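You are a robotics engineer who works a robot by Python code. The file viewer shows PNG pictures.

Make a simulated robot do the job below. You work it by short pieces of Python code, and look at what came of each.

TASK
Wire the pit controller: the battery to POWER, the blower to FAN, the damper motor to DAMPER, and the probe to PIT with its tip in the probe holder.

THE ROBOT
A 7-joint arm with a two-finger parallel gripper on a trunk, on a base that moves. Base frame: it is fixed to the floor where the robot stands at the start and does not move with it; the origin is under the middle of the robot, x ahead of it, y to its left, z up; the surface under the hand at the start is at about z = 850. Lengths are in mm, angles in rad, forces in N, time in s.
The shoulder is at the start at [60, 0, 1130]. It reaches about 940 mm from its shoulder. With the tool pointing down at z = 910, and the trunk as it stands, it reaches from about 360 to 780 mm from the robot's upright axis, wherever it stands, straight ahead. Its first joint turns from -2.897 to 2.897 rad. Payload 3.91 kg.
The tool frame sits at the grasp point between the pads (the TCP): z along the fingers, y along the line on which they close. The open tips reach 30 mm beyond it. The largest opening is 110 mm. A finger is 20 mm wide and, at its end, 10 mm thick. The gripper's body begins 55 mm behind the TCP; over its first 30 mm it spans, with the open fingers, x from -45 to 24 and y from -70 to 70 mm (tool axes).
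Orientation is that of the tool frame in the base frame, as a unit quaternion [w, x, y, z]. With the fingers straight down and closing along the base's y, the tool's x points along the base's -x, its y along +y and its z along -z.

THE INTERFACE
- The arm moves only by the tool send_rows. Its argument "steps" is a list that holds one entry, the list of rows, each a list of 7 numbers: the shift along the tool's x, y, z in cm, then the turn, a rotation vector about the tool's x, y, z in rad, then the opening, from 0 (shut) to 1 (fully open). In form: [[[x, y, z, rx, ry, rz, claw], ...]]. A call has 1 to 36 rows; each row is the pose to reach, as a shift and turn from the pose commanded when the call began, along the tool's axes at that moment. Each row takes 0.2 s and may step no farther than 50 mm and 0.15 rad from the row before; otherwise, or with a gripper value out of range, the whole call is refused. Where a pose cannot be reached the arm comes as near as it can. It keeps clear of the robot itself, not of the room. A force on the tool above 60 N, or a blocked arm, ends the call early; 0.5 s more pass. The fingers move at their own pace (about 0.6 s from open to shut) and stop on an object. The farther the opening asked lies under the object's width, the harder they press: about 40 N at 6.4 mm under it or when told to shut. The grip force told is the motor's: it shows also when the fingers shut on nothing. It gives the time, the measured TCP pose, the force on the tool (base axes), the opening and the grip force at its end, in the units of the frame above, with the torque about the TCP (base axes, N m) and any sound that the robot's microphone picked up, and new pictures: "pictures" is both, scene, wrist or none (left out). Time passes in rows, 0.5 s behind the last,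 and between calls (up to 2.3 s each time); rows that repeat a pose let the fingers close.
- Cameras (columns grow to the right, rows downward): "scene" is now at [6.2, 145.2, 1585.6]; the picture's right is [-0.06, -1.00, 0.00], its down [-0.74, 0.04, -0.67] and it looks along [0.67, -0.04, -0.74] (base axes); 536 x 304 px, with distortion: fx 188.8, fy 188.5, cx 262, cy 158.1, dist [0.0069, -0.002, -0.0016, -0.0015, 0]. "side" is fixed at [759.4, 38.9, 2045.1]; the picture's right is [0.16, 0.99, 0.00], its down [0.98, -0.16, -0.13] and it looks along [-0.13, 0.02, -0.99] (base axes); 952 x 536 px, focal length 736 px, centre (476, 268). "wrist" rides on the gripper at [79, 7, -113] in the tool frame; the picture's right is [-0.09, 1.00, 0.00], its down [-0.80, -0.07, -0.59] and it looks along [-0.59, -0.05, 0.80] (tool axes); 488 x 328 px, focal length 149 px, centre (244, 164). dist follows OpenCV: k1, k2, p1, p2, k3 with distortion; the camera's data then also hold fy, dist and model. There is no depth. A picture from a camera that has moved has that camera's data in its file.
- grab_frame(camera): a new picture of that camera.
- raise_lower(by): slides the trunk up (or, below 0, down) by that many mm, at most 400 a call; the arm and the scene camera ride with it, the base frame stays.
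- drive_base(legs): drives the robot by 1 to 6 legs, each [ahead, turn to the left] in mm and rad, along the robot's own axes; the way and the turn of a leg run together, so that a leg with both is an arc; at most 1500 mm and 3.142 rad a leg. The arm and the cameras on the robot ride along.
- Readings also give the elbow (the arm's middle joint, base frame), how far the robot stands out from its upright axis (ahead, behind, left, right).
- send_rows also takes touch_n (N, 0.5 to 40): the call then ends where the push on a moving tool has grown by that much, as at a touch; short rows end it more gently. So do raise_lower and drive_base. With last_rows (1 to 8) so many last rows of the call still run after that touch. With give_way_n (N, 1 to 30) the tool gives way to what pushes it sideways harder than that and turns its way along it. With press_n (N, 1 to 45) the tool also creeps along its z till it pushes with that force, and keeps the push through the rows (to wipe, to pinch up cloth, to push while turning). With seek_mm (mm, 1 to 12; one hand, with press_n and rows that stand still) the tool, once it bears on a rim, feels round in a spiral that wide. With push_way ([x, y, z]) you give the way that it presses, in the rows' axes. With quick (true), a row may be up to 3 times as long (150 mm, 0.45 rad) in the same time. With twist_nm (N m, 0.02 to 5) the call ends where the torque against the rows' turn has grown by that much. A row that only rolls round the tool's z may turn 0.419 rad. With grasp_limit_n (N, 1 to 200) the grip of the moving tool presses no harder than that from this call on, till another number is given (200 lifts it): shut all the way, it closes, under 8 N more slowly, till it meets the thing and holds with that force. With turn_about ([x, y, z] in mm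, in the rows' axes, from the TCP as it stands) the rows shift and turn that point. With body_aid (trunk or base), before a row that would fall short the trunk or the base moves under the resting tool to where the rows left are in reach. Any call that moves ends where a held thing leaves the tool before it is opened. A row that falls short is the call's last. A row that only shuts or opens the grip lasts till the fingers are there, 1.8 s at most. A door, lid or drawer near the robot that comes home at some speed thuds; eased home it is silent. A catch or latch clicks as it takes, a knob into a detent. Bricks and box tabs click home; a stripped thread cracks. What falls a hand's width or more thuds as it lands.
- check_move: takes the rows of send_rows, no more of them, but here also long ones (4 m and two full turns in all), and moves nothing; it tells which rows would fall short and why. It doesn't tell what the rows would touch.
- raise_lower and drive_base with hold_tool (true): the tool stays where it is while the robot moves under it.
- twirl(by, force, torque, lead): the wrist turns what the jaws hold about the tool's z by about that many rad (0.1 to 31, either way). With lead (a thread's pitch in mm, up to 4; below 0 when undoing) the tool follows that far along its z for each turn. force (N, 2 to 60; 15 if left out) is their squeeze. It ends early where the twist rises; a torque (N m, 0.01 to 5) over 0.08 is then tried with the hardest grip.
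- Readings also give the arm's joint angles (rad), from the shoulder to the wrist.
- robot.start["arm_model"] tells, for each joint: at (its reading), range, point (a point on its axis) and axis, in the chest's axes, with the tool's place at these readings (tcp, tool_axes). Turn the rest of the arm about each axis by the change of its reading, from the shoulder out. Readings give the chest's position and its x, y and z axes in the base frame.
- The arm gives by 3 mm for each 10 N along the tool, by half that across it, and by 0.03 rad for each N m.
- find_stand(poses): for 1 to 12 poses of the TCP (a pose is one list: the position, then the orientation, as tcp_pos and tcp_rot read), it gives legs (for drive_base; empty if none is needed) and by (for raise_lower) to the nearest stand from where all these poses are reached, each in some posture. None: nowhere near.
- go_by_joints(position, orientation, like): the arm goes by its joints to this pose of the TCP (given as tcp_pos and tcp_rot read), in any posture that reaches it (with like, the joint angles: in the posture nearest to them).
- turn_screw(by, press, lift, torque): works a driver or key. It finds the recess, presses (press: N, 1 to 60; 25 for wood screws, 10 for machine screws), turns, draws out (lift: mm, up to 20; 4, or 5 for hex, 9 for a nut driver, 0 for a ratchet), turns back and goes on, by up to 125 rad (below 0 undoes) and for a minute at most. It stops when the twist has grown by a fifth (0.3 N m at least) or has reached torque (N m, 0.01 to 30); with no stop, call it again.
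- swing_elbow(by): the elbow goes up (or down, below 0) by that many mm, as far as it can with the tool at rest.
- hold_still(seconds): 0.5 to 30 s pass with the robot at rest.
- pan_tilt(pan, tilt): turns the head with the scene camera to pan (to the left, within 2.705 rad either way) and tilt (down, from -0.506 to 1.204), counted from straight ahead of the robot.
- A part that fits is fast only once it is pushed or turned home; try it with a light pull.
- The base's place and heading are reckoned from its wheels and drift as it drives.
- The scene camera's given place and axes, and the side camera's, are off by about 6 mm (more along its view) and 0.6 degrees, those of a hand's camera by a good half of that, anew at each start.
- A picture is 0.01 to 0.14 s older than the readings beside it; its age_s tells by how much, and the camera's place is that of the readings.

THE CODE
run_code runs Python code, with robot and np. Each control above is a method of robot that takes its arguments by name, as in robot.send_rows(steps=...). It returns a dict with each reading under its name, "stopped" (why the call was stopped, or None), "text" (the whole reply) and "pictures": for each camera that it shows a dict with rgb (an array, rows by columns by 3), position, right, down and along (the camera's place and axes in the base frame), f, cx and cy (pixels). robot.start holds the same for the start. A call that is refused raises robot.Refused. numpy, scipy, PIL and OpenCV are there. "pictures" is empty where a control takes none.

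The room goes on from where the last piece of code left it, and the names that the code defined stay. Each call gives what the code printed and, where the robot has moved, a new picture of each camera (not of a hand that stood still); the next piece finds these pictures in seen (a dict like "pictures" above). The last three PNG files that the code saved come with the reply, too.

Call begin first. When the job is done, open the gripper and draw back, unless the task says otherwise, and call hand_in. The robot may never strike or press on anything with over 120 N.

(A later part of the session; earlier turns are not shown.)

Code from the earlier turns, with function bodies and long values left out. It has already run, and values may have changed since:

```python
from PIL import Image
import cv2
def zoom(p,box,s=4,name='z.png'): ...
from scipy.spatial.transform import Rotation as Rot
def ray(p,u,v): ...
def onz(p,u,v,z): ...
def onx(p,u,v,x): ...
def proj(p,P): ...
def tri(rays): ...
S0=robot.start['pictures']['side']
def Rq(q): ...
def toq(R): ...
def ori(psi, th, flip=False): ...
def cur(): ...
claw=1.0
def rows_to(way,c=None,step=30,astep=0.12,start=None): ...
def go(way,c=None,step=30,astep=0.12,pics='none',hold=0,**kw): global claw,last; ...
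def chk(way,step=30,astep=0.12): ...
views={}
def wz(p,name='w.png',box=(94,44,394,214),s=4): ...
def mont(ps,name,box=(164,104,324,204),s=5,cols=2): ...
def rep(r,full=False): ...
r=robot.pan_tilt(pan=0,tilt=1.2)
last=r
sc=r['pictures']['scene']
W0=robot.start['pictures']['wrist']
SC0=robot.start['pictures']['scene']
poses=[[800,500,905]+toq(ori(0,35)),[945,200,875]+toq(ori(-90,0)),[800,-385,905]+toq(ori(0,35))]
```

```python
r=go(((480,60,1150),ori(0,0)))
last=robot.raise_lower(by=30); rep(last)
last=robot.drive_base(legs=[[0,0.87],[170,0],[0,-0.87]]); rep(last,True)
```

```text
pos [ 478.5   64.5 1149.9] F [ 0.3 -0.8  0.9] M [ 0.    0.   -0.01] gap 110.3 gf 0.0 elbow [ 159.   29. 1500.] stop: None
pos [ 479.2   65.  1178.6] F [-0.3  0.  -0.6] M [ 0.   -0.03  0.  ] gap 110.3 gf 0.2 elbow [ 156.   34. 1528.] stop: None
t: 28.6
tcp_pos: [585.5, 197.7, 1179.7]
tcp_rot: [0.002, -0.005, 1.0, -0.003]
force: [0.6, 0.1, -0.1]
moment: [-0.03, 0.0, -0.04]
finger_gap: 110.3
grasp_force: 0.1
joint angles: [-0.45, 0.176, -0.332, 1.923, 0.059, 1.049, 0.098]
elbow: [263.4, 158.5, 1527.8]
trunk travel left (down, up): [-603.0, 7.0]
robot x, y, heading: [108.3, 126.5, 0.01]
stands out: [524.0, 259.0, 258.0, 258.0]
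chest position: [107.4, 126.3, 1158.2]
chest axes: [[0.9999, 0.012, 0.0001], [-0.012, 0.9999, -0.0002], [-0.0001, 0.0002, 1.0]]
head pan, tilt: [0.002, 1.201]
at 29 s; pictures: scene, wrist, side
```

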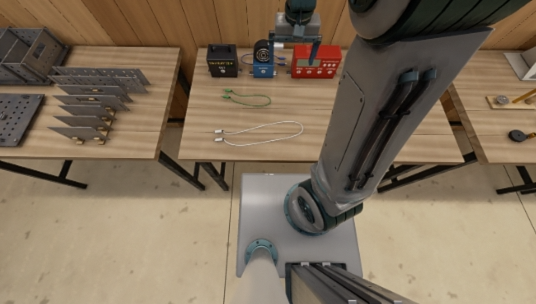

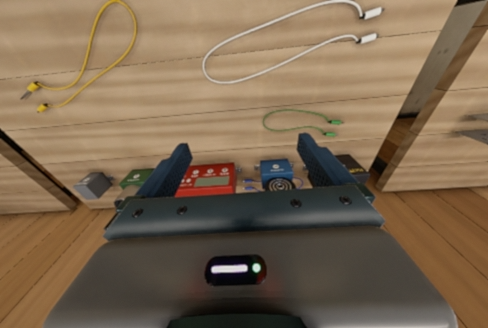

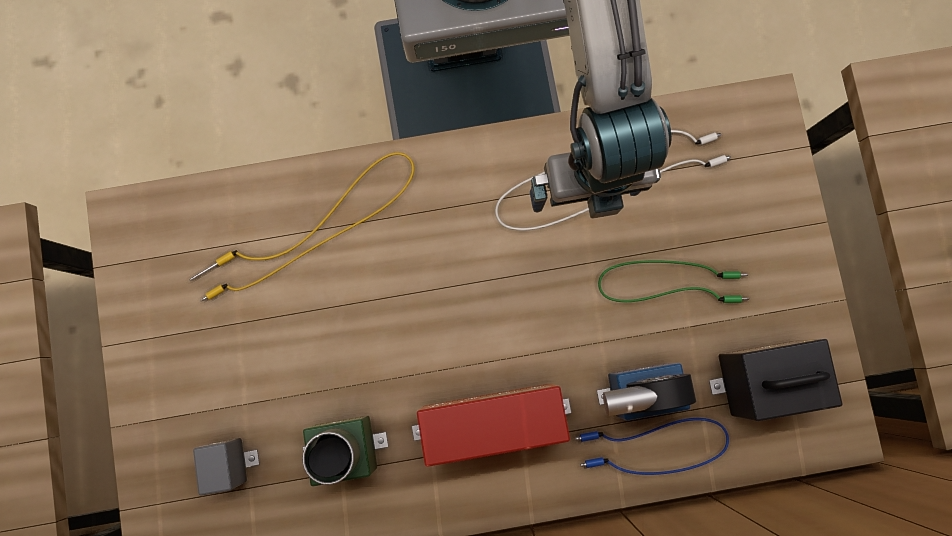

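```python
S=seen['side']; print(onz(S,480,53,910))
last=robot.drive_base(legs=[[70,0]]); rep(last); print(last['robot x, y, heading'])
last=robot.pan_tilt(pan=0.1,tilt=0.95)
for P,R in [((800,497,920),ori(0,30)),((790,-380,920),ori(0,30))]:
    chk([((650,P[1],1000),R),(P,R)],step=45)
for fl in (False,True):
    chk([((945,196,1100),ori(-90,0,fl)),((945,196,880),None)],step=45)
```

```text
[271.91 125.03 910.  ]
pos [ 654.9  197.5 1180. ] F [-0.6  0.3 -0.1] M [-0.05 -0.01  0.03] gap 110.3 gf 0.0 elbow [ 335.  166. 1526.] stop: None
[178.4, 125.1, 0.011]
every row is in reach
every row is in reach
every row is in reach
every row is in reach
at 31 s; pictures: scene, wrist, side
```

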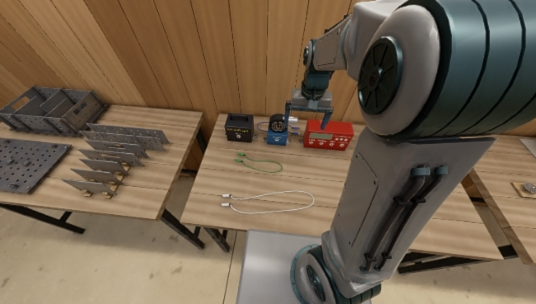

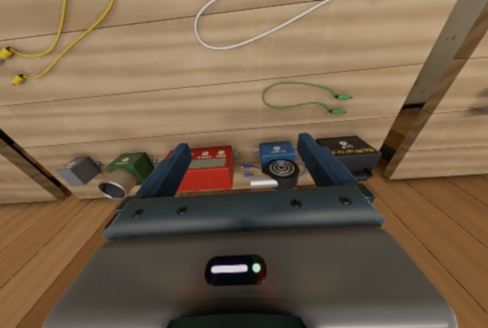

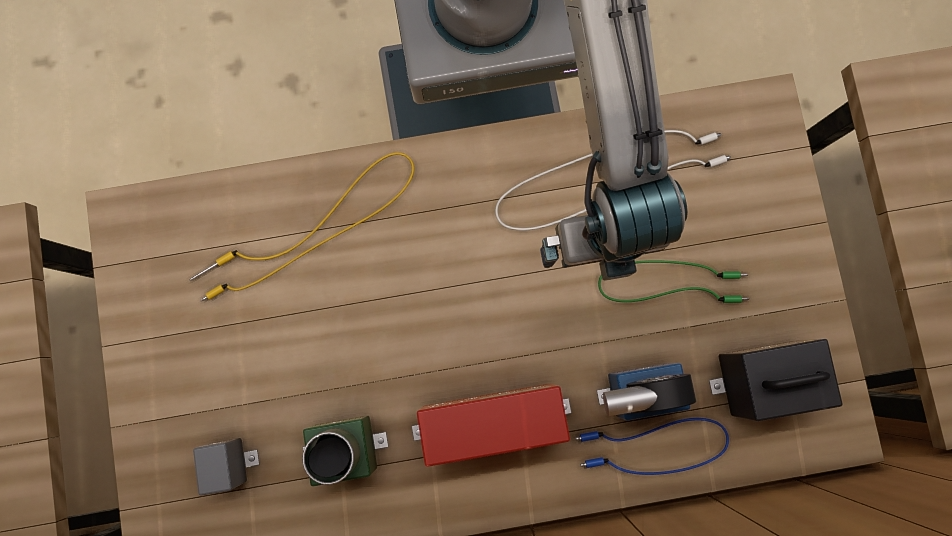

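```python
cal=[]
def snap(r):
    p=r['pictures']['wrist']; p['tcp']=np.array(r['tcp_pos']); p['R']=Rq(r['tcp_rot']); return p
r=go(((680,420,1000),ori(0,30)),step=40)
plan=[((755,497,925),ori(0,35)),((735,470,930),ori(25,35)),((745,400,960),ori(0,15)),((758,302,915),ori(0,35)),((735,330,925),ori(-25,40)),((735,200,930),ori(25,35)),
((758,97,915),ori(0,35)),((735,110,925),ori(-25,40)),((745,47,960),ori(0,10)),((758,-3,915),ori(0,35)),((735,-10,930),ori(25,35))]
for P,R in plan:
    r=go((P,R),pics='wrist',hold=3,step=30); cal.append(snap(r))
mont(cal,'m.png',box=(94,84,394,214),s=1.7,cols=3)
```

```text
pos [682.8 421.6 999.9] F [-0.7 -0.6 -0.5] M [ 0.   -0.01  0.02] gap 110.3 gf 0.0 elbow [ 361.  354. 1443.] stop: None
pos [754.1 495.1 925. ] F [ 0.  -0.6  0.7] M [ 0.    0.02 -0.03] gap 110.3 gf 0.1 elbow [ 402.  421. 1342.] stop: None
   > mean force: [0.64, 0.17, -0.23]
pos [732.8 470.5 930.8] F [ 0.5 -0.3  0.1] M [-0.03  0.01 -0.02] gap 110.3 gf 0.0 elbow [ 441.  360. 1390.] stop: None
   > mean force: [-0.24, -0.02, -0.2]
pos [745.5 400.3 957.2] F [ 0.2 -0.2 -1. ] M [ 0.02  0.   -0.04] gap 110.3 gf 0.0 elbow [ 481.  276. 1410.] stop: None
   > mean force: [-0.11, -0.05, 0.16]
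pos [757.7 300.7 918. ] F [-0.6  0.1  0.7] M [-0.01  0.   -0.02] gap 110.3 gf 0.0 elbow [ 457.  347. 1382.] stop: None
   > mean force: [0.13, -0.79, -0.07]
pos [734.6 330.4 925.2] F [-0.4  0.3  0.1] M [ 0.01 -0.01  0.  ] gap 110.3 gf 0.0 elbow [ 376.  437. 1334.] stop: None
   > mean force: [-0.21, 0.0, -0.13]
pos [736.3 197.1 932. ] F [-0.6 -0.9  0.1] M [-0.03 -0.02  0.  ] gap 110.3 gf 0.1 elbow [ 496.  255. 1407.] stop: None
   > mean force: [-0.02, -0.1, -0.17]
pos [756.8  98.9 911.8] F [-1.  -0.1  1. ] M [ 0.04  0.   -0.04] gap 110.3 gf 0.1 elbow [ 524.  241. 1382.] stop: None
   > mean force: [0.09, -0.28, -0.32]
pos [733.8 112.6 926.8] F [ 1.3 -0.1 -0.3] M [-0.02 -0.01 -0.02] gap 110.3 gf 0.1 elbow [ 488.  321. 1372.] stop: None
   > mean force: [-0.32, 0.23, -0.14]
pos [745.9  44.9 958.6] F [-0.6 -0.1 -0.6] M [-0.01  0.   -0.01] gap 110.3 gf 0.0 elbow [ 479.   -6. 1421.] stop: None
   > mean force: [0.0, 0.41, 0.17]
pos [757.5  -4.  915.1] F [-0.6 -0.4  0.1] M [-0.02  0.03 -0.01] gap 110.3 gf 0.0 elbow [ 523.   78. 1408.] stop: None
   > mean force: [0.41, -0.43, 0.09]
pos [734.6  -9.3 930.2] F [ 0.2  0.  -0.8] M [0.02 0.   0.03] gap 110.3 gf 0.1 elbow [ 496.   17. 1415.] stop: None
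   > mean force: [-0.07, 0.39, 0.14]
at 51 s; pictures: scene, wrist, side, m.png
```

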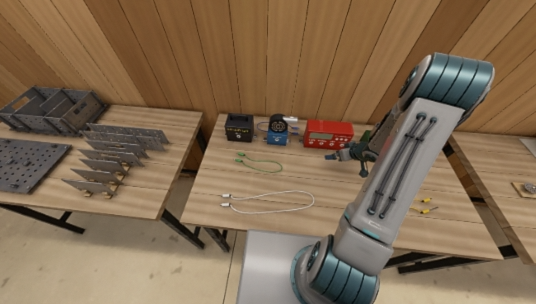

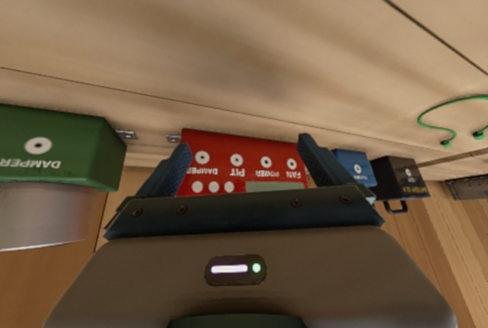

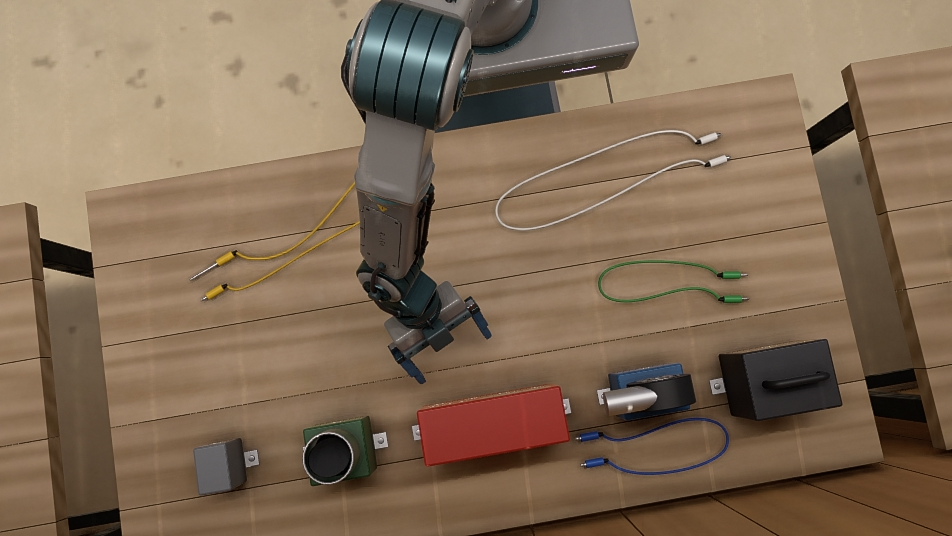

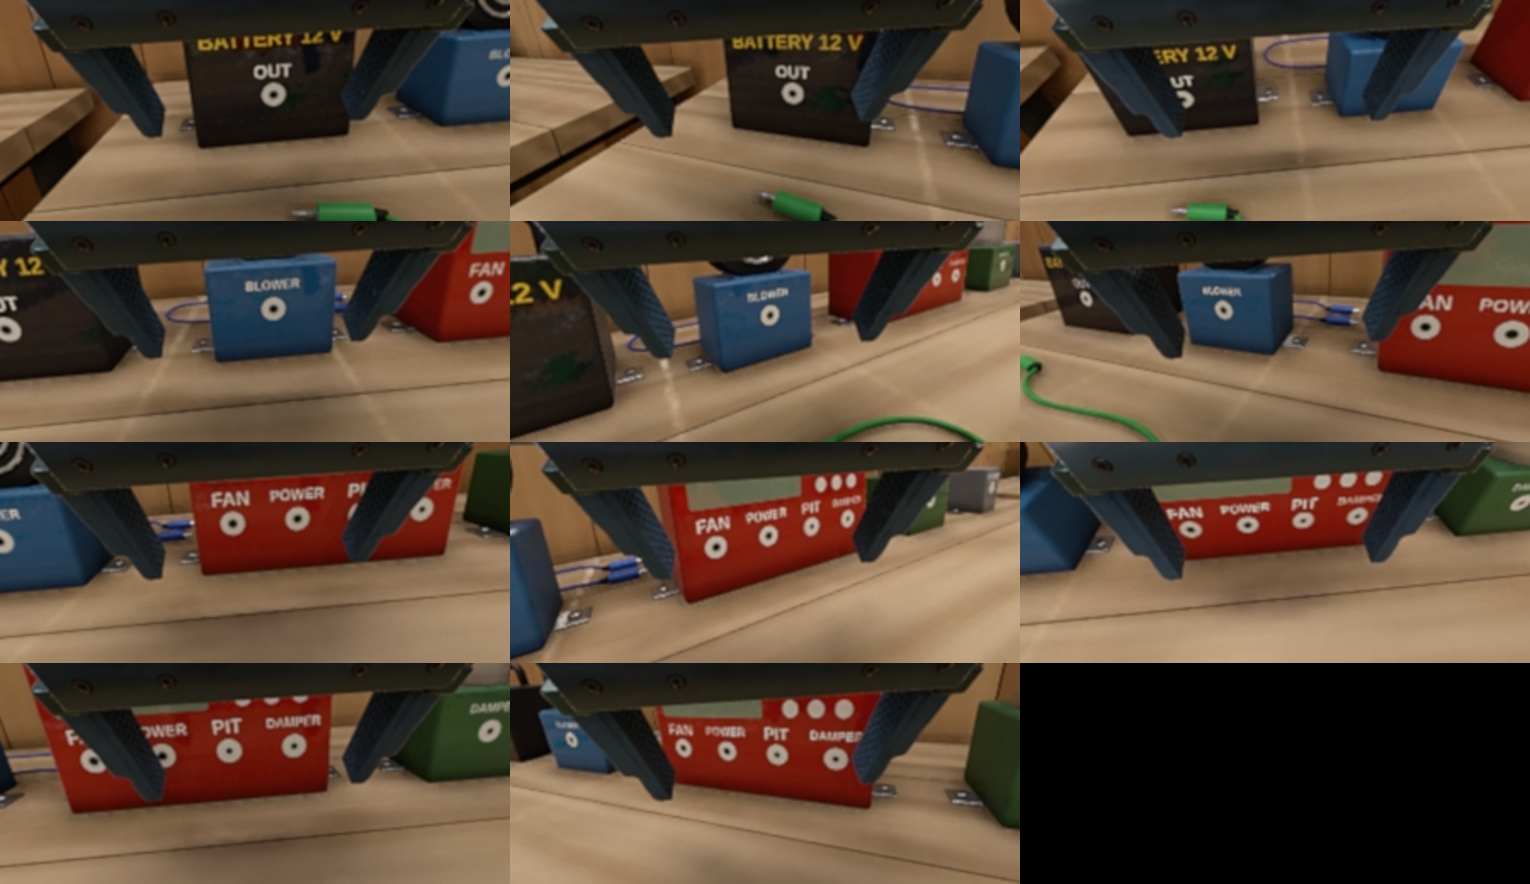

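```python
plan=[((735,-170,925),ori(-25,40)),((758,-195,915),ori(0,35)),((745,-230,950),ori(0,15)),((735,-350,925),ori(-25,40)),((758,-380,915),ori(0,35)),((735,-370,935),ori(15,35))]
for P,R in plan:
    r=go((P,R),pics='wrist',hold=3,step=30); cal.append(snap(r))
from scipy import ndimage as ndi
def rings(p):
    im=p['rgb'].astype(float); m=im.min(2); 
    sat=(im.max(2)-m)
    mask=(m>105)&(sat<55)
    fill=ndi.binary_fill_holes(mask); lab,n=ndi.label(fill); out=[]
    for i in range(1,n+1):
        ys,xs=np.nonzero(lab==i)
        if not 40<len(xs)<900: continue
        hole=(lab==i)&~mask
        if hole.sum()<1: continue
        inner=ndi.binary_erosion(lab==i,iterations=2)
        if inner.sum()<5: continue
        lum=im.mean(2); top=np.percentile(lum[inner],80)
        w=np.clip(top-lum-10,0,None)*inner
        if w.sum()<=0: continue
        yy,xx=np.indices(w.shape)
        u,v=(w*xx).sum()/w.sum(),(w*yy).sum()/w.sum()
        if np.hypot(u-xs.mean(),v-ys.mean())>1.3: continue
        out.append((u,v,len(xs)))
    return out
for i,p in enumerate(cal):
    print(i,[(round(u,1),round(v,1),a,np.round(onx(p,u+.5,v+.5,815)[1:],1).tolist()) for u,v,a in rings(p)])
```

```text
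pos [ 736.7 -168.6  926.3] F [-0.7  0.1  0.6] M [ 0.    0.04 -0.02] gap 110.3 gf 0.1 elbow [ 517.   18. 1392.] stop: None
   > mean force: [-0.02, -0.26, -0.1]
pos [ 758.9 -195.   914.6] F [0.3 0.2 0.1] M [ 0.01  0.01 -0.01] gap 110.3 gf 0.1 elbow [ 476.  -78. 1370.] stop: None
   > mean force: [-0.01, 0.2, -0.26]
pos [ 743.7 -233.1  949.6] F [-0.1  0.5 -0.5] M [ 0.03  0.02 -0.02] gap 110.3 gf 0.0 elbow [ 533.   -6. 1366.] stop: None
   > mean force: [-0.42, -0.83, 0.28]
pos [ 737.6 -346.   924.4] F [0.2 0.7 0.1] M [-0.04 -0.04 -0.02] gap 110.3 gf 0.1 elbow [ 448. -133. 1345.] stop: None
   > mean force: [0.05, -0.31, 0.05]
pos [ 755.6 -381.5  915. ] F [-0.3 -0.8  0.2] M [-0.01 -0.02 -0.01] gap 110.3 gf 0.0 elbow [ 477. -141. 1287.] stop: None
   > mean force: [0.05, 0.22, 0.29]
pos [ 735.3 -369.7  934.4] F [0.4 0.6 0.7] M [ 0.02 -0.02  0.02] gap 110.3 gf 0.1 elbow [ 462. -151. 1294.] stop: None
   > mean force: [-0.42, 0.1, 0.11]
0 [(np.float64(232.6), np.float64(157.7), 135, [477.8, 897.8]), (np.float64(94.4), np.float64(168.8), 124, [279.1, 898.9])]
1 [(np.float64(37.7), np.float64(142.8), 357, [279.3, 898.7]), (np.float64(227.2), np.float64(158.4), 113, [477.6, 897.7])]
2 [(np.float64(66.7), np.float64(174.3), 58, [109.5, 901.6]), (np.float64(37.4), np.float64(176.8), 54, [59.9, 902.3]), (np.float64(8.9), np.float64(179.2), 51, [11.1, 903.1])]
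3 [(np.float64(389.9), np.float64(149.5), 175, [482.7, 896.9]), (np.float64(232.6), np.float64(161.7), 150, [283.0, 898.8]), (np.float64(110.0), np.float64(171.3), 111, [110.9, 900.6]), (np.float64(76.3), np.float64(173.9), 113, [60.7, 901.0]), (np.float64(43.4), np.float64(176.4), 105, [10.6, 901.5]), (np.float64(11.5), np.float64(178.9), 85, [-39.3, 901.9])]
4 [(np.float64(420.8), np.float64(119.3), 417, [482.4, 895.3]), (np.float64(443.0), np.float64(135.9), 158, [491.8, 914.9]), (np.float64(240.4), np.float64(158.0), 106, [282.9, 896.3])]
5 [(np.float64(41.7), np.float64(141.6), 311, [10.1, 899.7]), (np.float64(104.2), np.float64(146.8), 233, [60.0, 899.4]), (np.float64(155.0), np.float64(151.1), 171, [110.1, 899.2]), (np.float64(273.7), np.float64(161.0), 88, [281.1, 898.3])]
6 [(np.float64(394.0), np.float64(155.1), 184, [287.7, 896.9]), (np.float64(256.5), np.float64(165.4), 141, [113.0, 898.3]), (np.float64(218.4), np.float64(168.3), 130, [62.2, 898.7]), (np.float64(145.2), np.float64(173.8), 113, [-39.1, 899.5]), (np.float64(35.5), np.float64(182.1), 113, [-199.3, 900.8])]
7 [(np.float64(459.1), np.float64(111.0), 547, [287.0, 897.0]), (np.float64(272.1), np.float64(151.6), 121, [114.1, 897.8]), (np.float64(241.2), np.float64(158.3), 86, [63.5, 898.1]), (np.float64(215.8), np.float64(163.8), 58, [12.8, 898.4]), (np.float64(194.6), np.float64(168.4), 47, [-37.8, 898.6])]
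8 [(np.float64(414.4), np.float64(152.0), 123, [283.6, 900.2]), (np.float64(293.1), np.float64(161.8), 78, [112.9, 902.3]), (np.float64(259.5), np.float64(164.5), 81, [63.3, 902.9]), (np.float64(226.8), np.float64(167.1), 75, [13.9, 903.4]), (np.float64(195.0), np.float64(169.7), 71, [-35.3, 904.1]), (np.float64(98.5), np.float64(177.6), 70, [-190.9, 906.1])]
9 [(np.float64(258.6), np.float64(161.7), 142, [13.5, 898.4]), (np.float64(220.4), np.float64(164.6), 129, [-37.1, 898.7]), (np.float64(105.2), np.float64(173.4), 116, [-197.7, 899.9])]
10 [(np.float64(37.8), np.float64(144.9), 322, [-199.2, 899.9]), (np.float64(201.9), np.float64(156.9), 122, [-39.8, 898.9]), (np.float64(236.4), np.float64(159.4), 102, [10.4, 898.6]), (np.float64(265.9), np.float64(161.6), 79, [60.7, 898.3]), (np.float64(291.5), np.float64(163.5), 63, [111.3, 898.0]), (np.float64(357.4), np.float64(168.3), 45, [284.4, 896.9])]
11 [(np.float64(396.7), np.float64(124.6), 326, [-33.9, 897.4]), (np.float64(251.8), np.float64(155.4), 101, [-195.3, 898.5]), (np.float64(466.2), np.float64(182.2), 57, [-5.0, 958.1])]
12 [(np.float64(459.8), np.float64(147.1), 159, [66.8, 897.9]), (np.float64(415.8), np.float64(150.4), 153, [15.6, 898.1]), (np.float64(373.2), np.float64(153.7), 145, [-35.3, 898.5]), (np.float64(244.9), np.float64(163.4), 138, [-197.4, 899.4]), (np.float64(110.4), np.float64(173.7), 133, [-382.4, 900.5]), (np.float64(106.6), np.float64(187.9), 163, [-382.9, 919.9])]
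13 [(np.float64(456.6), np.float64(149.5), 93, [62.9, 900.0]), (np.float64(419.2), np.float64(152.3), 95, [12.9, 900.3]), (np.float64(382.4), np.float64(155.2), 91, [-37.5, 900.8]), (np.float64(270.6), np.float64(164.0), 91, [-197.0, 902.5])]
14 [(np.float64(422.4), np.float64(122.3), 414, [-194.7, 897.7]), (np.float64(458.3), np.float64(136.6), 80, [-177.5, 916.9]), (np.float64(404.4), np.float64(146.7), 51, [-211.9, 918.4]), (np.float64(248.5), np.float64(158.4), 106, [-380.5, 898.8]), (np.float64(249.4), np.float64(170.9), 132, [-380.4, 918.2])]
15 [(np.float64(391.2), np.float64(152.3), 167, [-198.2, 899.0]), (np.float64(245.8), np.float64(164.1), 143, [-383.1, 900.1]), (np.float64(246.2), np.float64(178.2), 169, [-383.8, 919.3])]
16 [(np.float64(223.6), np.float64(155.8), 112, [-385.2, 899.6]), (np.float64(224.0), np.float64(168.6), 138, [-384.7, 919.3])]
at 62 s; pictures: scene, wrist, side
```

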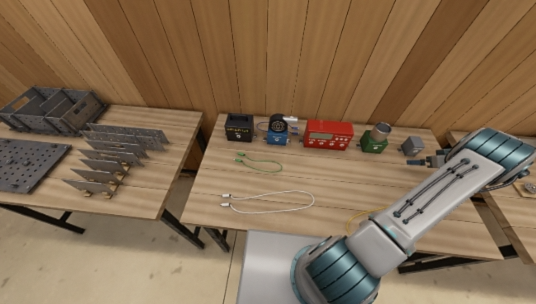

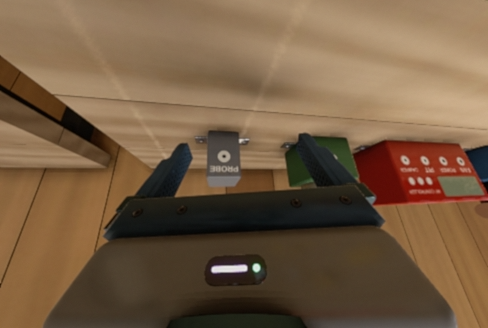

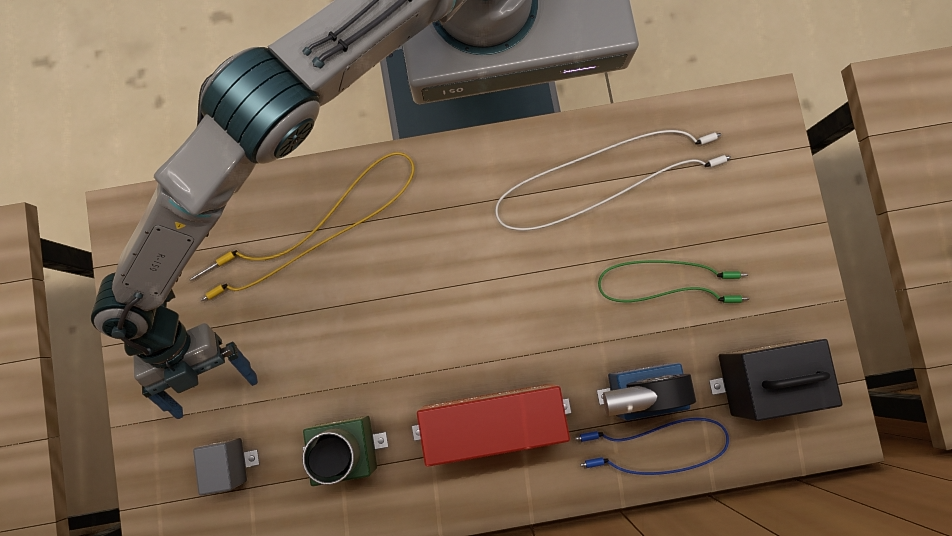

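```python
from scipy.optimize import least_squares
names=['BAT','BLO','FAN','POW','PIT','DMP','DAM','HOL']
y0=np.array([479,283,112,62,12,-38,-197,-383.])
obs=[]
for i,p in enumerate(cal):
    for u,v,a in rings(p):
        P=onx(p,u+.5,v+.5,815); j=int(np.argmin(abs(y0-P[1])))
        if abs(y0[j]-P[1])<9 and abs(P[2]-899)<9: obs.append((i,j,u+.5,v+.5))
def camR(p): 
    M=np.array([p['right'],p['down'],p['along']]).T
    return Rot.from_matrix(M)
# nominal hand-eye
for p in cal[:5]: print(p['R'].inv().apply(p['position']-p['tcp']),(p['R'].inv()*camR(p)).as_rotvec()*100)
n=len(cal)
def res(x,sp=0.6,sr=0.003):
    dr,dt=x[:3],x[3:6]; X=x[6:30].reshape(8,3); V=x[30:].reshape(n,6); out=[]
    cams=[]
    for i,p in enumerate(cal):
        Rc=camR(p); o=p['position']+Rc.apply(dt); Rc=Rc*Rot.from_rotvec(dr)
        D=Rot.from_rotvec(V[i,3:]); cams.append((p['tcp']+D.apply(o-p['tcp'])+V[i,:3],(D*Rc).as_matrix()))
    for i,j,u,v in obs:
        o,M=cams[i]; c=M.T@(X[j]-o)
        out+=[(244+cal[i]['f']*c[0]/c[2]-u)/0.2,(164+cal[i]['f']*c[1]/c[2]-v)/0.2]
    return np.r_[out,dr/0.008,dt/4,(V[:,:3]/sp).ravel(),(V[:,3:]/sr).ravel()]
x0=np.r_[np.zeros(6),np.c_[np.full(8,815.),y0,np.full(8,899.)].ravel(),np.zeros(6*n)]
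sol=least_squares(res,x0,x_scale='jac')
x=sol.x; cov=np.linalg.inv(sol.jac.T@sol.jac); sd=np.sqrt(np.diag(cov))
print('dr',x[:3]*1000,sd[:3]*1000,'dt',x[3:6],sd[3:6]); 
for j in range(8): print(names[j],x[6+3*j:9+3*j],sd[6+3*j:9+3*j])
print('px rms',np.sqrt(np.mean(sol.fun[:2*len(obs)]**2))*0.2)
V=x[30:].reshape(n,6); print(V[:,:3].std(0),V[:,3:].std(0)*1000)
```

```text
[  78.26    7.38 -110.67] [-48.22 -52.41 159.72]
[  78.53    6.67 -111.71] [-48.2  -52.42 159.88]
[  79.18    5.69 -113.83] [-47.87 -52.68 159.69]
[  78.27    7.41 -112.75] [-47.94 -52.73 159.46]
[  78.25    7.25 -111.4 ] [-48.16 -52.46 159.72]
dr [2.24 2.89 3.7 ] [2.88 1.23 1.  ] dt [ 1.16 -3.23  7.02] [0.66 1.26 0.65]
BAT [815.96 479.88 893.51] [1.08 0.79 1.29]
BLO [817.05 284.63 893.55] [0.69 0.76 1.21]
FAN [818.04 114.5  893.69] [0.6  0.74 1.21]
POW [818.44  64.52 893.69] [0.61 0.73 1.21]
PIT [818.82  14.61 893.67] [0.6  0.73 1.21]
DMP [819.11 -35.47 893.69] [0.61 0.72 1.21]
DAM [ 820.54 -195.75  893.63] [0.69 0.72 1.23]
HOL [ 821.51 -381.58  893.72] [1.01 0.8  1.28]
px rms 0.04694308041529595
[0.42 0.33 0.32] [0.92 0.7  1.27]
at 62 s; pictures: none, as the robot has not moved
```

```python
DR,DT=x[:3].copy(),x[3:6].copy()
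SOCK={names[j]:x[6+3*j:9+3*j].copy() for j in range(8)}
def fix(p):
    q=dict(p); Rc=camR(p); q['position']=np.array(p['position'])+Rc.apply(DT); M=(Rc*Rot.from_rotvec(DR)).as_matrix()
    q['right'],q['down'],q['along']=M.T; return q
# mean camera pose in the tool frame
tp=np.mean([p['R'].inv().apply(p['position']-p['tcp']) for p in cal],0)
tR=Rot.from_quat([(p['R'].inv()*camR(p)).as_quat() for p in cal]).mean()
M=tR.as_matrix(); CT0=dict(position=tp,right=M[:,0],down=M[:,1],along=M[:,2],f=149.3,cx=244.,cy=164.)
CT=fix(CT0); print(tp,CT['position'])
from PIL import ImageDraw
def over(p,pts,box,s,name,rot=True,lines=()):
    im=Image.fromarray(p['rgb']).crop(box); im=im.resize((int(im.width*s),int(im.height*s)),Image.BICUBIC)
    d=ImageDraw.Draw(im)
    f=lambda uv:((uv[0]-box[0])*s,(uv[1]-box[1])*s)
    for uv in pts:
        a,b=f(uv); d.ellipse((a-2,b-2,a+2,b+2),fill=(255,0,255))
    for l in lines: d.line([f(q) for q in l],fill=(0,255,255))
    if rot: im=im.rotate(180)
    if name: im.save(name)
    return im
pts=[proj(CT,(a,b*s,30)) for a in (-10,10) for b in (55.15,65.15) for s in (-1,1)]
over(cal[8],pts,(154,114,334,204),8,'a.png')
r=go([((700,-300,980),ori(0,30)),((650,-100,930),ori(0,30))],c=0)
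r=go(((650,-100,888),ori(0,30)),hold=2)
r=go(((650,-100,870),None),step=1.5,touch_n=2.5,pics='wrist'); print(r['tcp_rot'])
```

```text
[  78.62    6.43 -112.25] [  76.95    7.45 -104.68]
pos [650.5 -99.3 933.2] F [ 0.5  0.7 -0.1] M [-0.04  0.03 -0.01] gap 0.1 gf 30.9 elbow [ 439.  -36. 1438.] stop: None
pos [649.6 -98.1 885.8] F [ 0.2 -0.6  0.4] M [-0.01 -0.01  0.02] gap 0.1 gf 31.0 elbow [ 477.  -39. 1404.] stop: None
   > mean force: [0.14, -0.13, -0.18]
pos [ 651.2 -101.9  882.7] F [ 0.3 -0.8  0.1] M [-0.01 -0.02  0.  ] gap 0.1 gf 31.0 elbow [ 484.  -40. 1399.] stop: stopped in row 7: the force on the tool changed by as much as was asked; the commanded pose now lies on the row's line, as far along as the tool got
   > stopped in row 7: the force on the tool changed by as much as was asked; the commanded pose now lies on the row's line, as far along as the tool got
[0.26, 0.001, 0.966, 0.001]
at 67 s; pictures: scene, wrist, side, a.png
```

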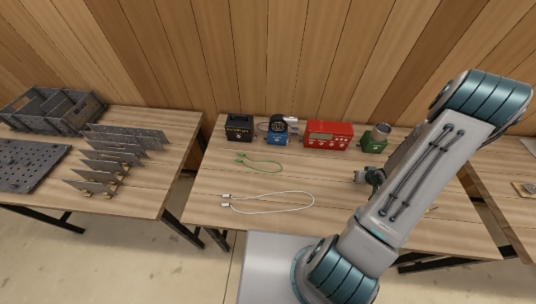

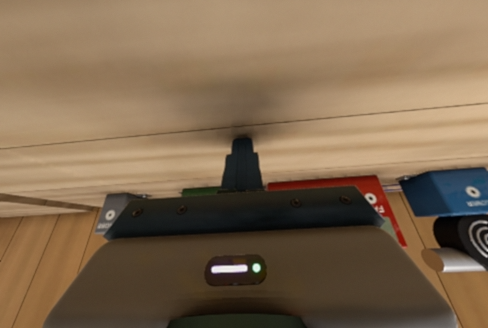

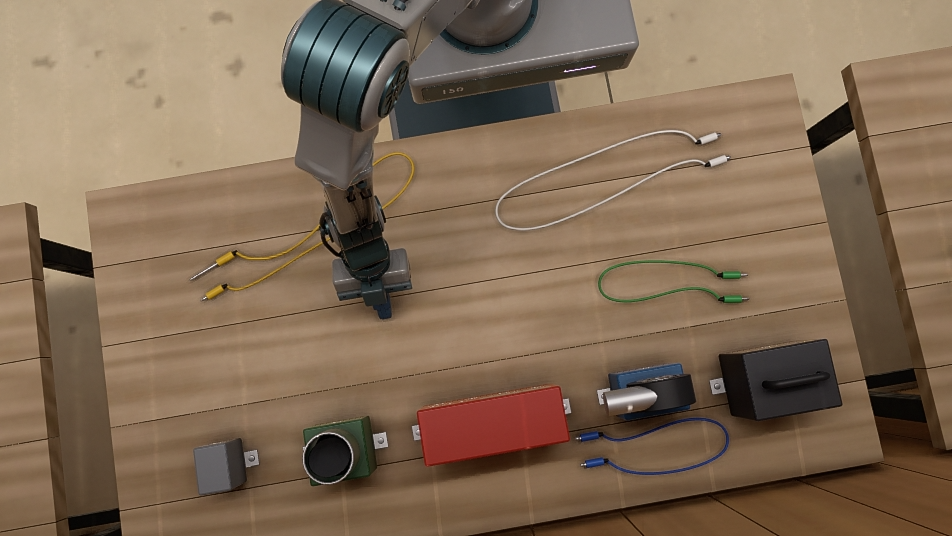

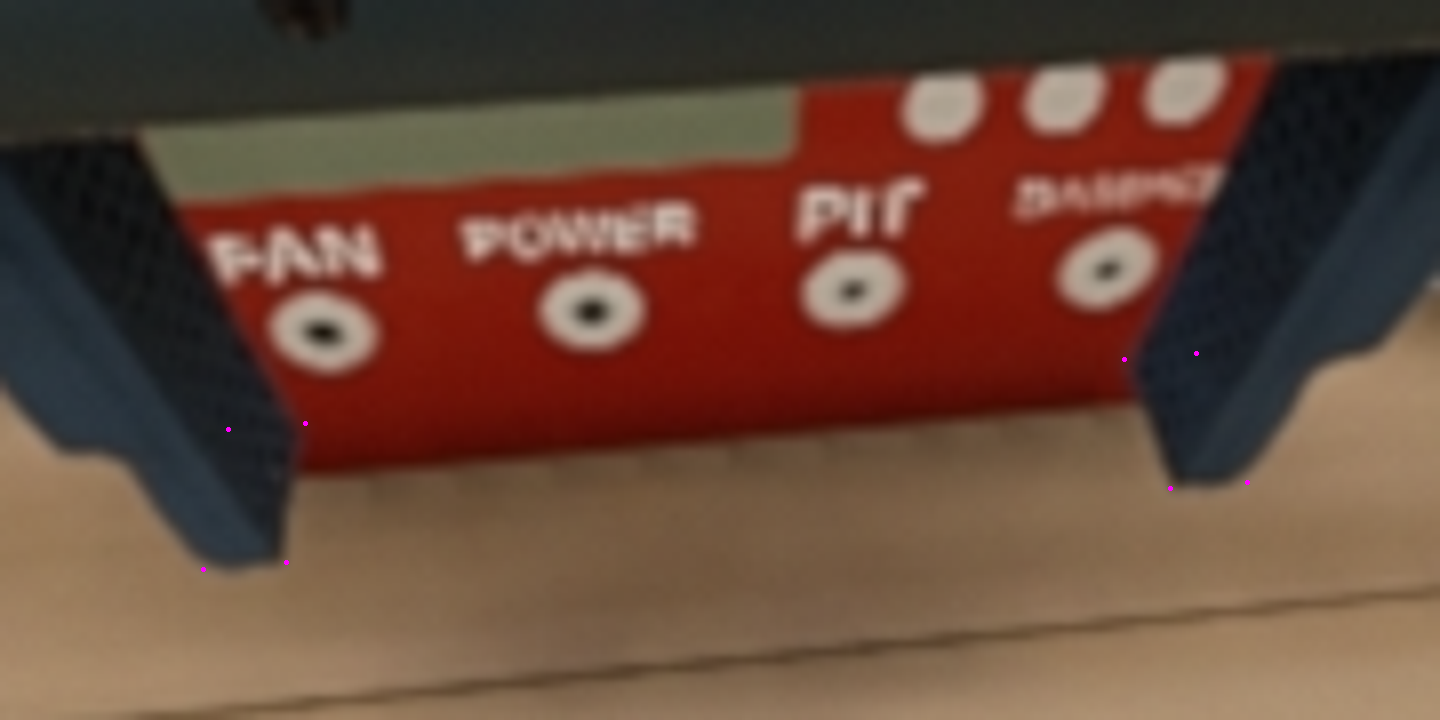

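```python
def camtcp(p):
    R=camR(p)*tR.inv(); return np.array(p['position'])-R.apply(tp),R
p0,Rr=camtcp(last['pictures']['wrist']); print(p0)
acc=np.zeros(3)
for d in [(0,0,2),(0,0,5),(5,0,0),(0,5,0),(0,0,5),(-5,0,0),(0,-5,0),(0,0,5)]:
    acc+=d
    l=ori(0,30).inv().apply(d)/10
    last=robot.send_rows(steps=[[list(map(float,l))+[0,0,0,0]]*2],pictures='wrist')
    a,Ra=camtcp(last['pictures']['wrist'])
    print(np.array(last['tcp_pos'])-acc,a-acc,(ori(0,30).inv()*Rq(last['tcp_rot'])).as_rotvec()*1000,(ori(0,30).inv()*Ra).as_rotvec()*1000,last['joint angles'])
```

```text
[ 650.14 -100.2   880.68]
[ 649.2 -100.8  880. ] [ 649.5  -102.89  879.1 ] [-1.41 -2.24  2.45] [ 0.42 -1.57  0.16] [0.616, 0.787, -0.038, 2.204, -0.867, -0.433, 0.269]
[ 650.4 -100.6  879.9] [ 650.15 -100.15  879.9 ] [-1.41 -2.24  2.45] [-0.54 -2.42  1.05] [0.62, 0.771, -0.031, 2.211, -0.876, -0.424, 0.278]
[ 650.4 -100.3  880.2] [ 650.77 -101.03  879.96] [-1.41 -2.24  2.45] [-0.65 -2.99  3.49] [0.621, 0.775, -0.023, 2.197, -0.881, -0.412, 0.288]
[649.6 -99.9 879.9] [ 648.94 -100.54  880.6 ] [-1.41 -2.24  2.45] [-0.4  -4.1   2.01] [0.602, 0.773, -0.031, 2.21, -0.855, -0.421, 0.274]
[ 650.3 -101.2  881.1] [ 649.21 -101.49  881.49] [-1.41 -2.24  2.45] [-2.19 -1.63  1.31] [0.616, 0.757, -0.019, 2.21, -0.876, -0.405, 0.291]
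[ 648.9 -101.8  881.2] [ 648.95 -101.78  880.41] [-1.41 -2.24  2.45] [-0.67 -2.59  1.59] [0.618, 0.754, -0.026, 2.224, -0.873, -0.417, 0.279]
[ 649.1 -103.2  879.5] [ 648.89 -101.31  881.5 ] [-1.41 -2.24  2.45] [-0.04 -1.62  2.4 ] [0.635, 0.757, -0.021, 2.215, -0.894, -0.412, 0.288]
[ 648.5 -101.4  880.5] [ 649.29 -101.61  880.66] [-1.93 -2.24  0.52] [-0.36 -1.29  0.23] [0.642, 0.744, -0.012, 2.218, -0.906, -0.4, 0.298]
at 72 s; pictures: scene, wrist, side
```

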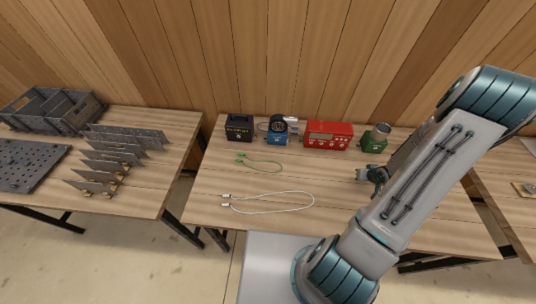

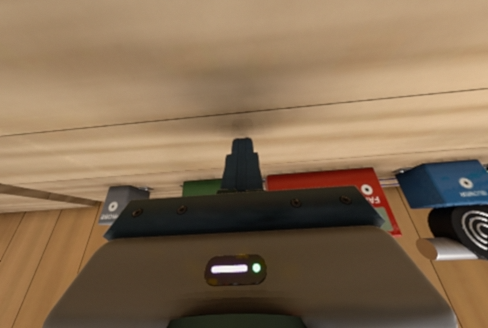

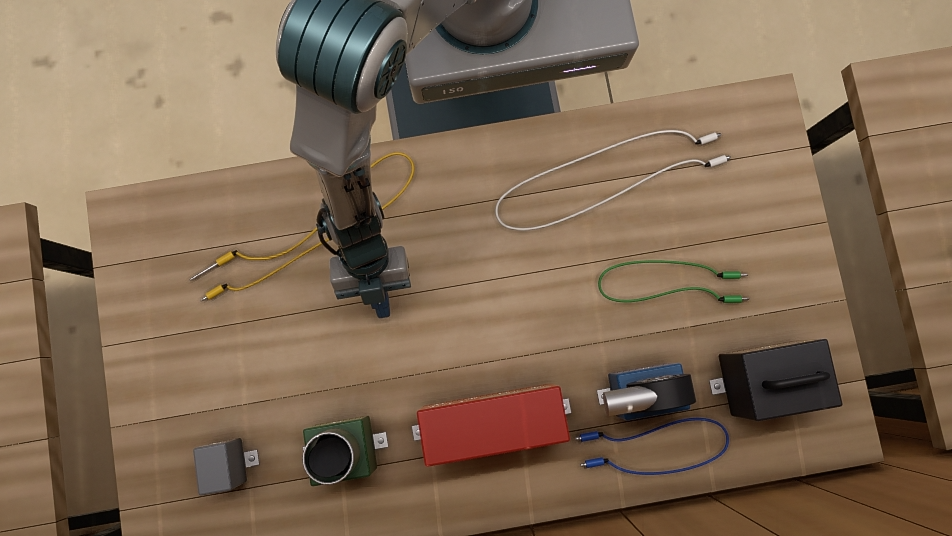

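```python
EST=dict(p=np.array([649.4,-101.3,902.5]),R=ori(0,30)*Rot.from_rotvec([-0.001,-0.002,0.0015]),vp=0.2,vr=1e-6)
def cur(): return EST['p'].copy(),EST['R']
def update(r,target=None,dist=0.,ang=0.):
    ms=[(np.array(r['tcp_pos'],float),Rq(r['tcp_rot']))]
    if 'wrist' in r['pictures']: ms.append(camtcp(r['pictures']['wrist']))
    mp=np.mean([m[0] for m in ms],0); mR=Rot.from_quat([m[1].as_quat() for m in ms]).mean()
    vm=0.65/len(ms); vmr=(1.2e-3)**2/len(ms)
    if target is None or np.linalg.norm(target[0]-mp)>6:
        if target is not None: print('   !! off target by',mp-target[0])
        EST.update(p=mp,R=mR,vp=vm,vr=vmr)
    else:
        vp=EST['vp']+0.03+(0.002*dist)**2+(0.7*ang)**2; vr=EST['vr']+(3e-4)**2+(0.002*ang)**2+(3e-6*dist)**2
        k=vp/(vp+vm); kr=vr/(vr+vmr)
        EST.update(p=target[0]+k*(mp-target[0]),R=target[1]*Rot.from_rotvec(kr*(target[1].inv()*mR).as_rotvec()),vp=vp*(1-k),vr=vr*(1-kr))
    if 'wrist' in r['pictures']:
        global W
        W=dict(rgb=r['pictures']['wrist']['rgb'],tcp=EST['p'].copy(),R=EST['R'],f=149.3,cx=244.,cy=164.,position=EST['p']+EST['R'].apply(CT['position']),
               **{k:EST['R'].apply(CT[k]) for k in ('right','down','along')})
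def rep(r,full=False):
    if full: print(r['text']); return
    print('est',EST['p'],'F',np.array(r['force']),'M',np.array(r['moment']),'gap',r['finger_gap'],'gf',r['grasp_force'],'elb',round(r['elbow'][2]),'j',np.array(r['joint angles']))
    for l in r['text'].split('\n'):
        if not any(l.startswith(k) for k in ['t:','tcp_','force:','moment:','finger_gap','grasp_force','joint angles','elbow','trunk travel','robot x','stands out','chest','head pan','joints allow']): print('   >',l)
def go(way,c=None,step=30,astep=0.12,hold=1,pics='wrist',quiet=False,**kw):
    global last,claw
    if isinstance(way,tuple): way=[way]
    if c is not None: claw=c
    p0,R0_=cur()
    rows=rows_to(way,claw,step,astep); rows+=[rows[-1]]*hold
    assert len(rows)<=36,len(rows)
    last=robot.send_rows(steps=[rows],pictures=pics,**kw)
    l=np.array(rows[-1]); tgt=(p0+R0_.apply(l[:3]*10),R0_*Rot.from_rotvec(l[3:6]))
    free=last['stopped'] is None and not any(k in kw for k in('press_n','give_way_n'))
    update(last,tgt if free else None,np.linalg.norm(l[:3])*10,np.linalg.norm(l[3:6]))
    if not quiet or last['stopped']: rep(last)
    return last
go([((650,-100,980),ori(0,30)),((690,440,980),ori(83,30))],c=0.45,step=35)
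go(((715,445,915),ori(83,30)),hold=2)
gA=W; wz(W,'w.png',(164,74,324,194),7)
```

```text
est [689.97 440.44 976.55] F [0.9 0.6 0.1] M [0.03 0.   0.03] gap 49.2 gf 0.0 elb 1304 j [ 0.37  1.12  1.17  1.89 -1.14  0.56 -0.15]
est [715.38 445.72 914.62] F [ 0.  -0.4  0.2] M [ 0.05  0.04 -0.03] gap 49.2 gf 0.0 elb 1266 j [ 0.3   1.24  1.06  1.79 -1.19  0.5  -0.2 ]
   > mean force: [0.42, 0.2, -0.3]
at 78 s; pictures: scene, wrist, side, w.png
```

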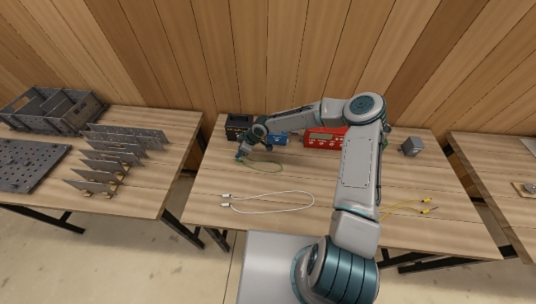

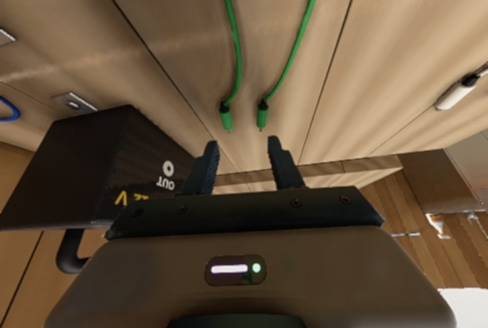

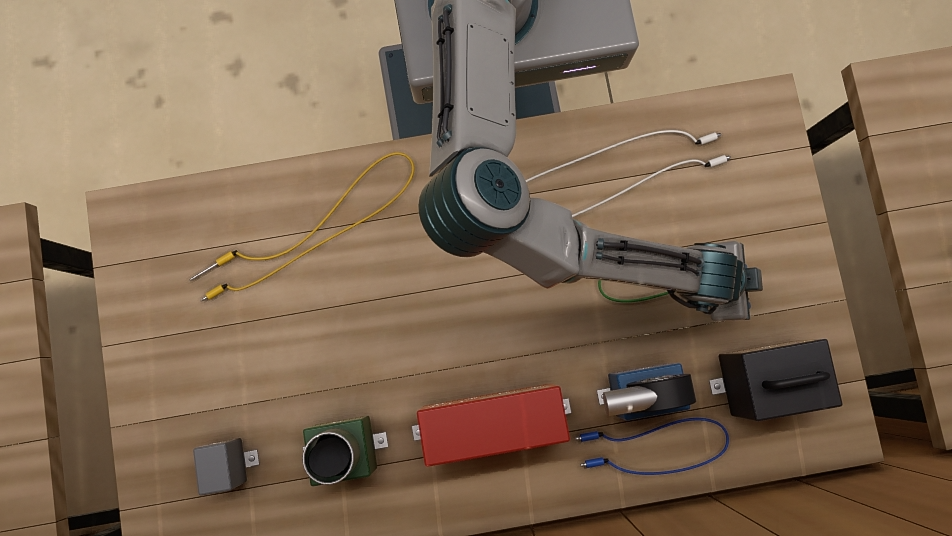

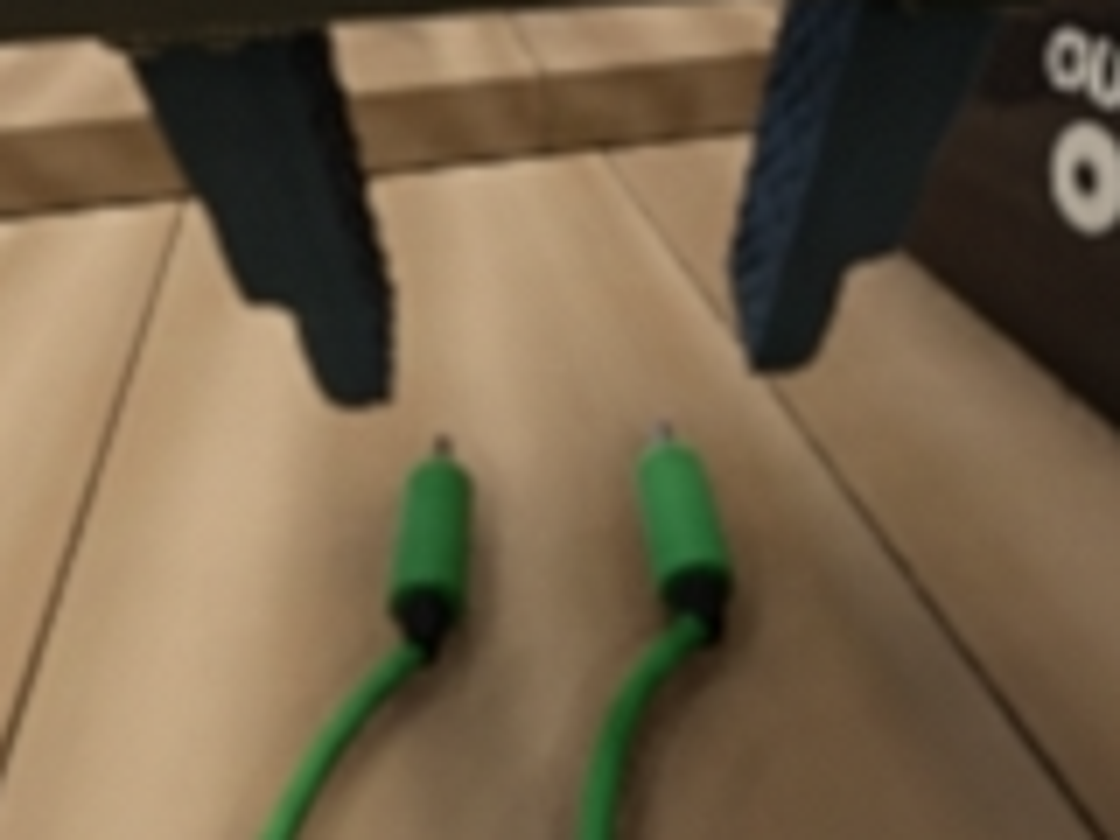

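```python
def projm(p,P):
    q=P-p['position']; z=q@p['along']
    return p['cx']+p['f']*(q@p['right'])/z-.5,p['cy']+p['f']*(q@p['down'])/z-.5
def ortho_raw(p,c,half=40,z=856,s=8):
    n=int(2*half*s); a=(np.arange(n)+.5)/s-half
    X,Y=np.meshgrid(c[0]-a,c[1]-a,indexing='ij')   # up=+x, left=+y
    u,v=projm(p,np.stack([X,Y,np.full_like(X,z)],-1))
    return cv2.remap(p['rgb'],u.astype('f4'),v.astype('f4'),cv2.INTER_CUBIC),X,Y
def ortho(p,c,half=40,z=856,s=8,g=10,plugs=()):
    im=Image.fromarray(ortho_raw(p,c,half,z,s)[0]); d=ImageDraw.Draw(im); n=im.width
    f=lambda P:((c[1]+half-P[1])*s,(c[0]+half-P[0])*s)
    xs=np.arange(np.ceil((c[0]-half)/g)*g,c[0]+half,g); ys=np.arange(np.ceil((c[1]-half)/g)*g,c[1]+half,g)
    for xv in xs:
        d.text((2,f((xv,0))[1]-5),'%d'%xv,fill=(255,255,0))
        for yv in ys:
            a,b=f((xv,yv)); d.line((a-2,b,a+2,b),fill=(0,255,255)); d.line((a,b-2,a,b+2),fill=(0,255,255))
    for yv in ys: d.text((f((0,yv))[0]-8,2),'%d'%yv,fill=(255,255,0))
    for (px,py,h) in plugs:
        e=np.array([np.cos(np.radians(h)),np.sin(np.radians(h))]); nn=np.array([-e[1],e[0]]); C=np.array([px,py])
        d.line([f(C+e*a+nn*b) for a,b in [(BL/2,BR),(BL/2,-BR),(-BL/2,-BR),(-BL/2,BR),(BL/2,BR)]],fill=(255,0,255))
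        d.line([f(C+e*BL/2),f(C+e*(BL/2+12))],fill=(255,0,255))
    return im
def hcat(ims,name='o.png'):
    M=Image.new('RGB',(sum(i.width for i in ims),max(i.height for i in ims))); x_=0
    for i in ims: M.paste(i,(x_,0)); x_+=i.width
    M.save(name)
BL,BR=28,6
hcat([ortho(gA,(708,460),45,s=6),ortho(fix(cal[2]),(708,460),45,s=6),ortho(S0,(708,470),45,s=6)])
```

```text
at 78 s; pictures: o.png
```

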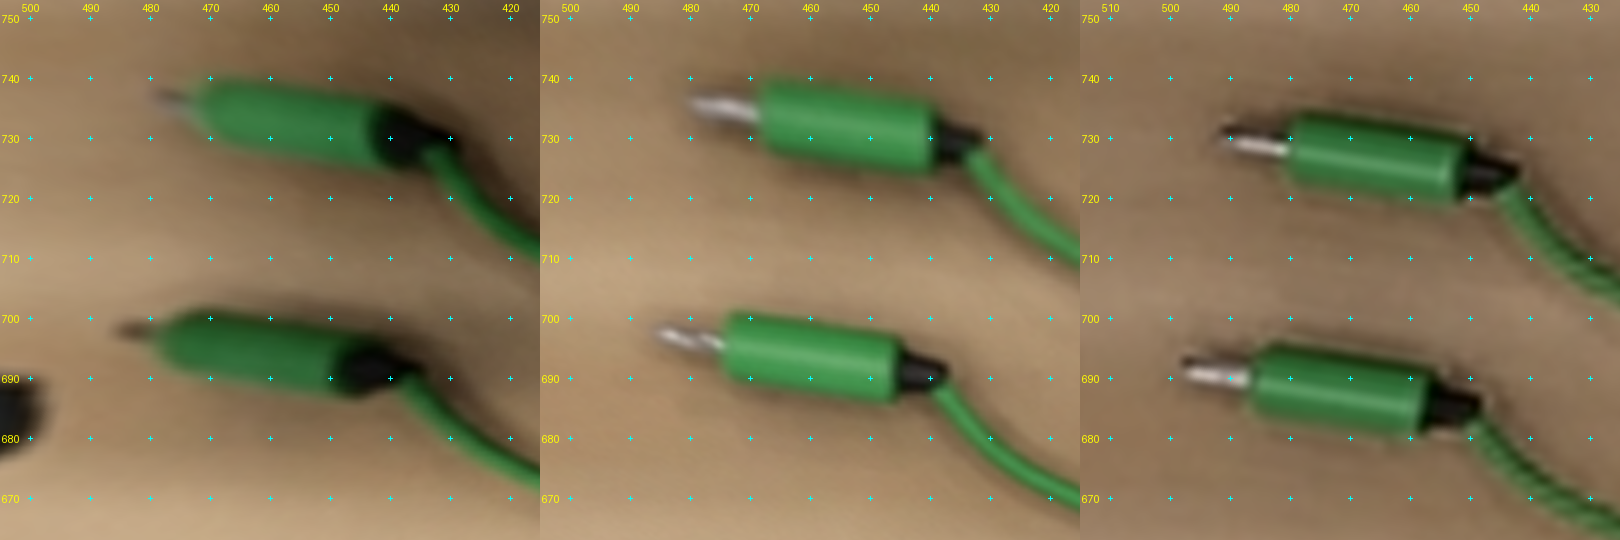

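```python
BL,BR=30,5.8
ZG=881.8; BACK=12.0
def ev(h): return np.array([np.cos(np.radians(h)),np.sin(np.radians(h)),0.])
def gpose(cx,cy,h,dz=0,th=30,back=None):
    P=np.array([cx,cy,ZG+dz])-ev(h)*(BACK if back is None else back)
    return P,ori(h,th)
go(gpose(732.2,453.8,82,18),c=0.28,hold=2)
go(gpose(732.2,453.8,82,0),step=3,hold=2,touch_n=4)
wz(W,'w.png',(194,94,294,174),10)
```

```text
est [730.49 441.72 899.1 ] F [ 0.7  0.7 -0.3] M [ 0.01 -0.04  0.01] gap 31.4 gf 0.1 elb 1248 j [ 0.3   1.28  1.06  1.74 -1.21  0.52 -0.21]
   > mean force: [0.56, 0.04, -0.19]
est [730.36 441.74 881.81] F [ 0.3  0.4 -0.7] M [0.01 0.   0.  ] gap 31.4 gf 0.0 elb 1240 j [ 0.28  1.3   1.03  1.73 -1.23  0.49 -0.2 ]
   > mean force: [0.17, 0.3, 0.47]
at 81 s; pictures: scene, wrist, side, w.png
```

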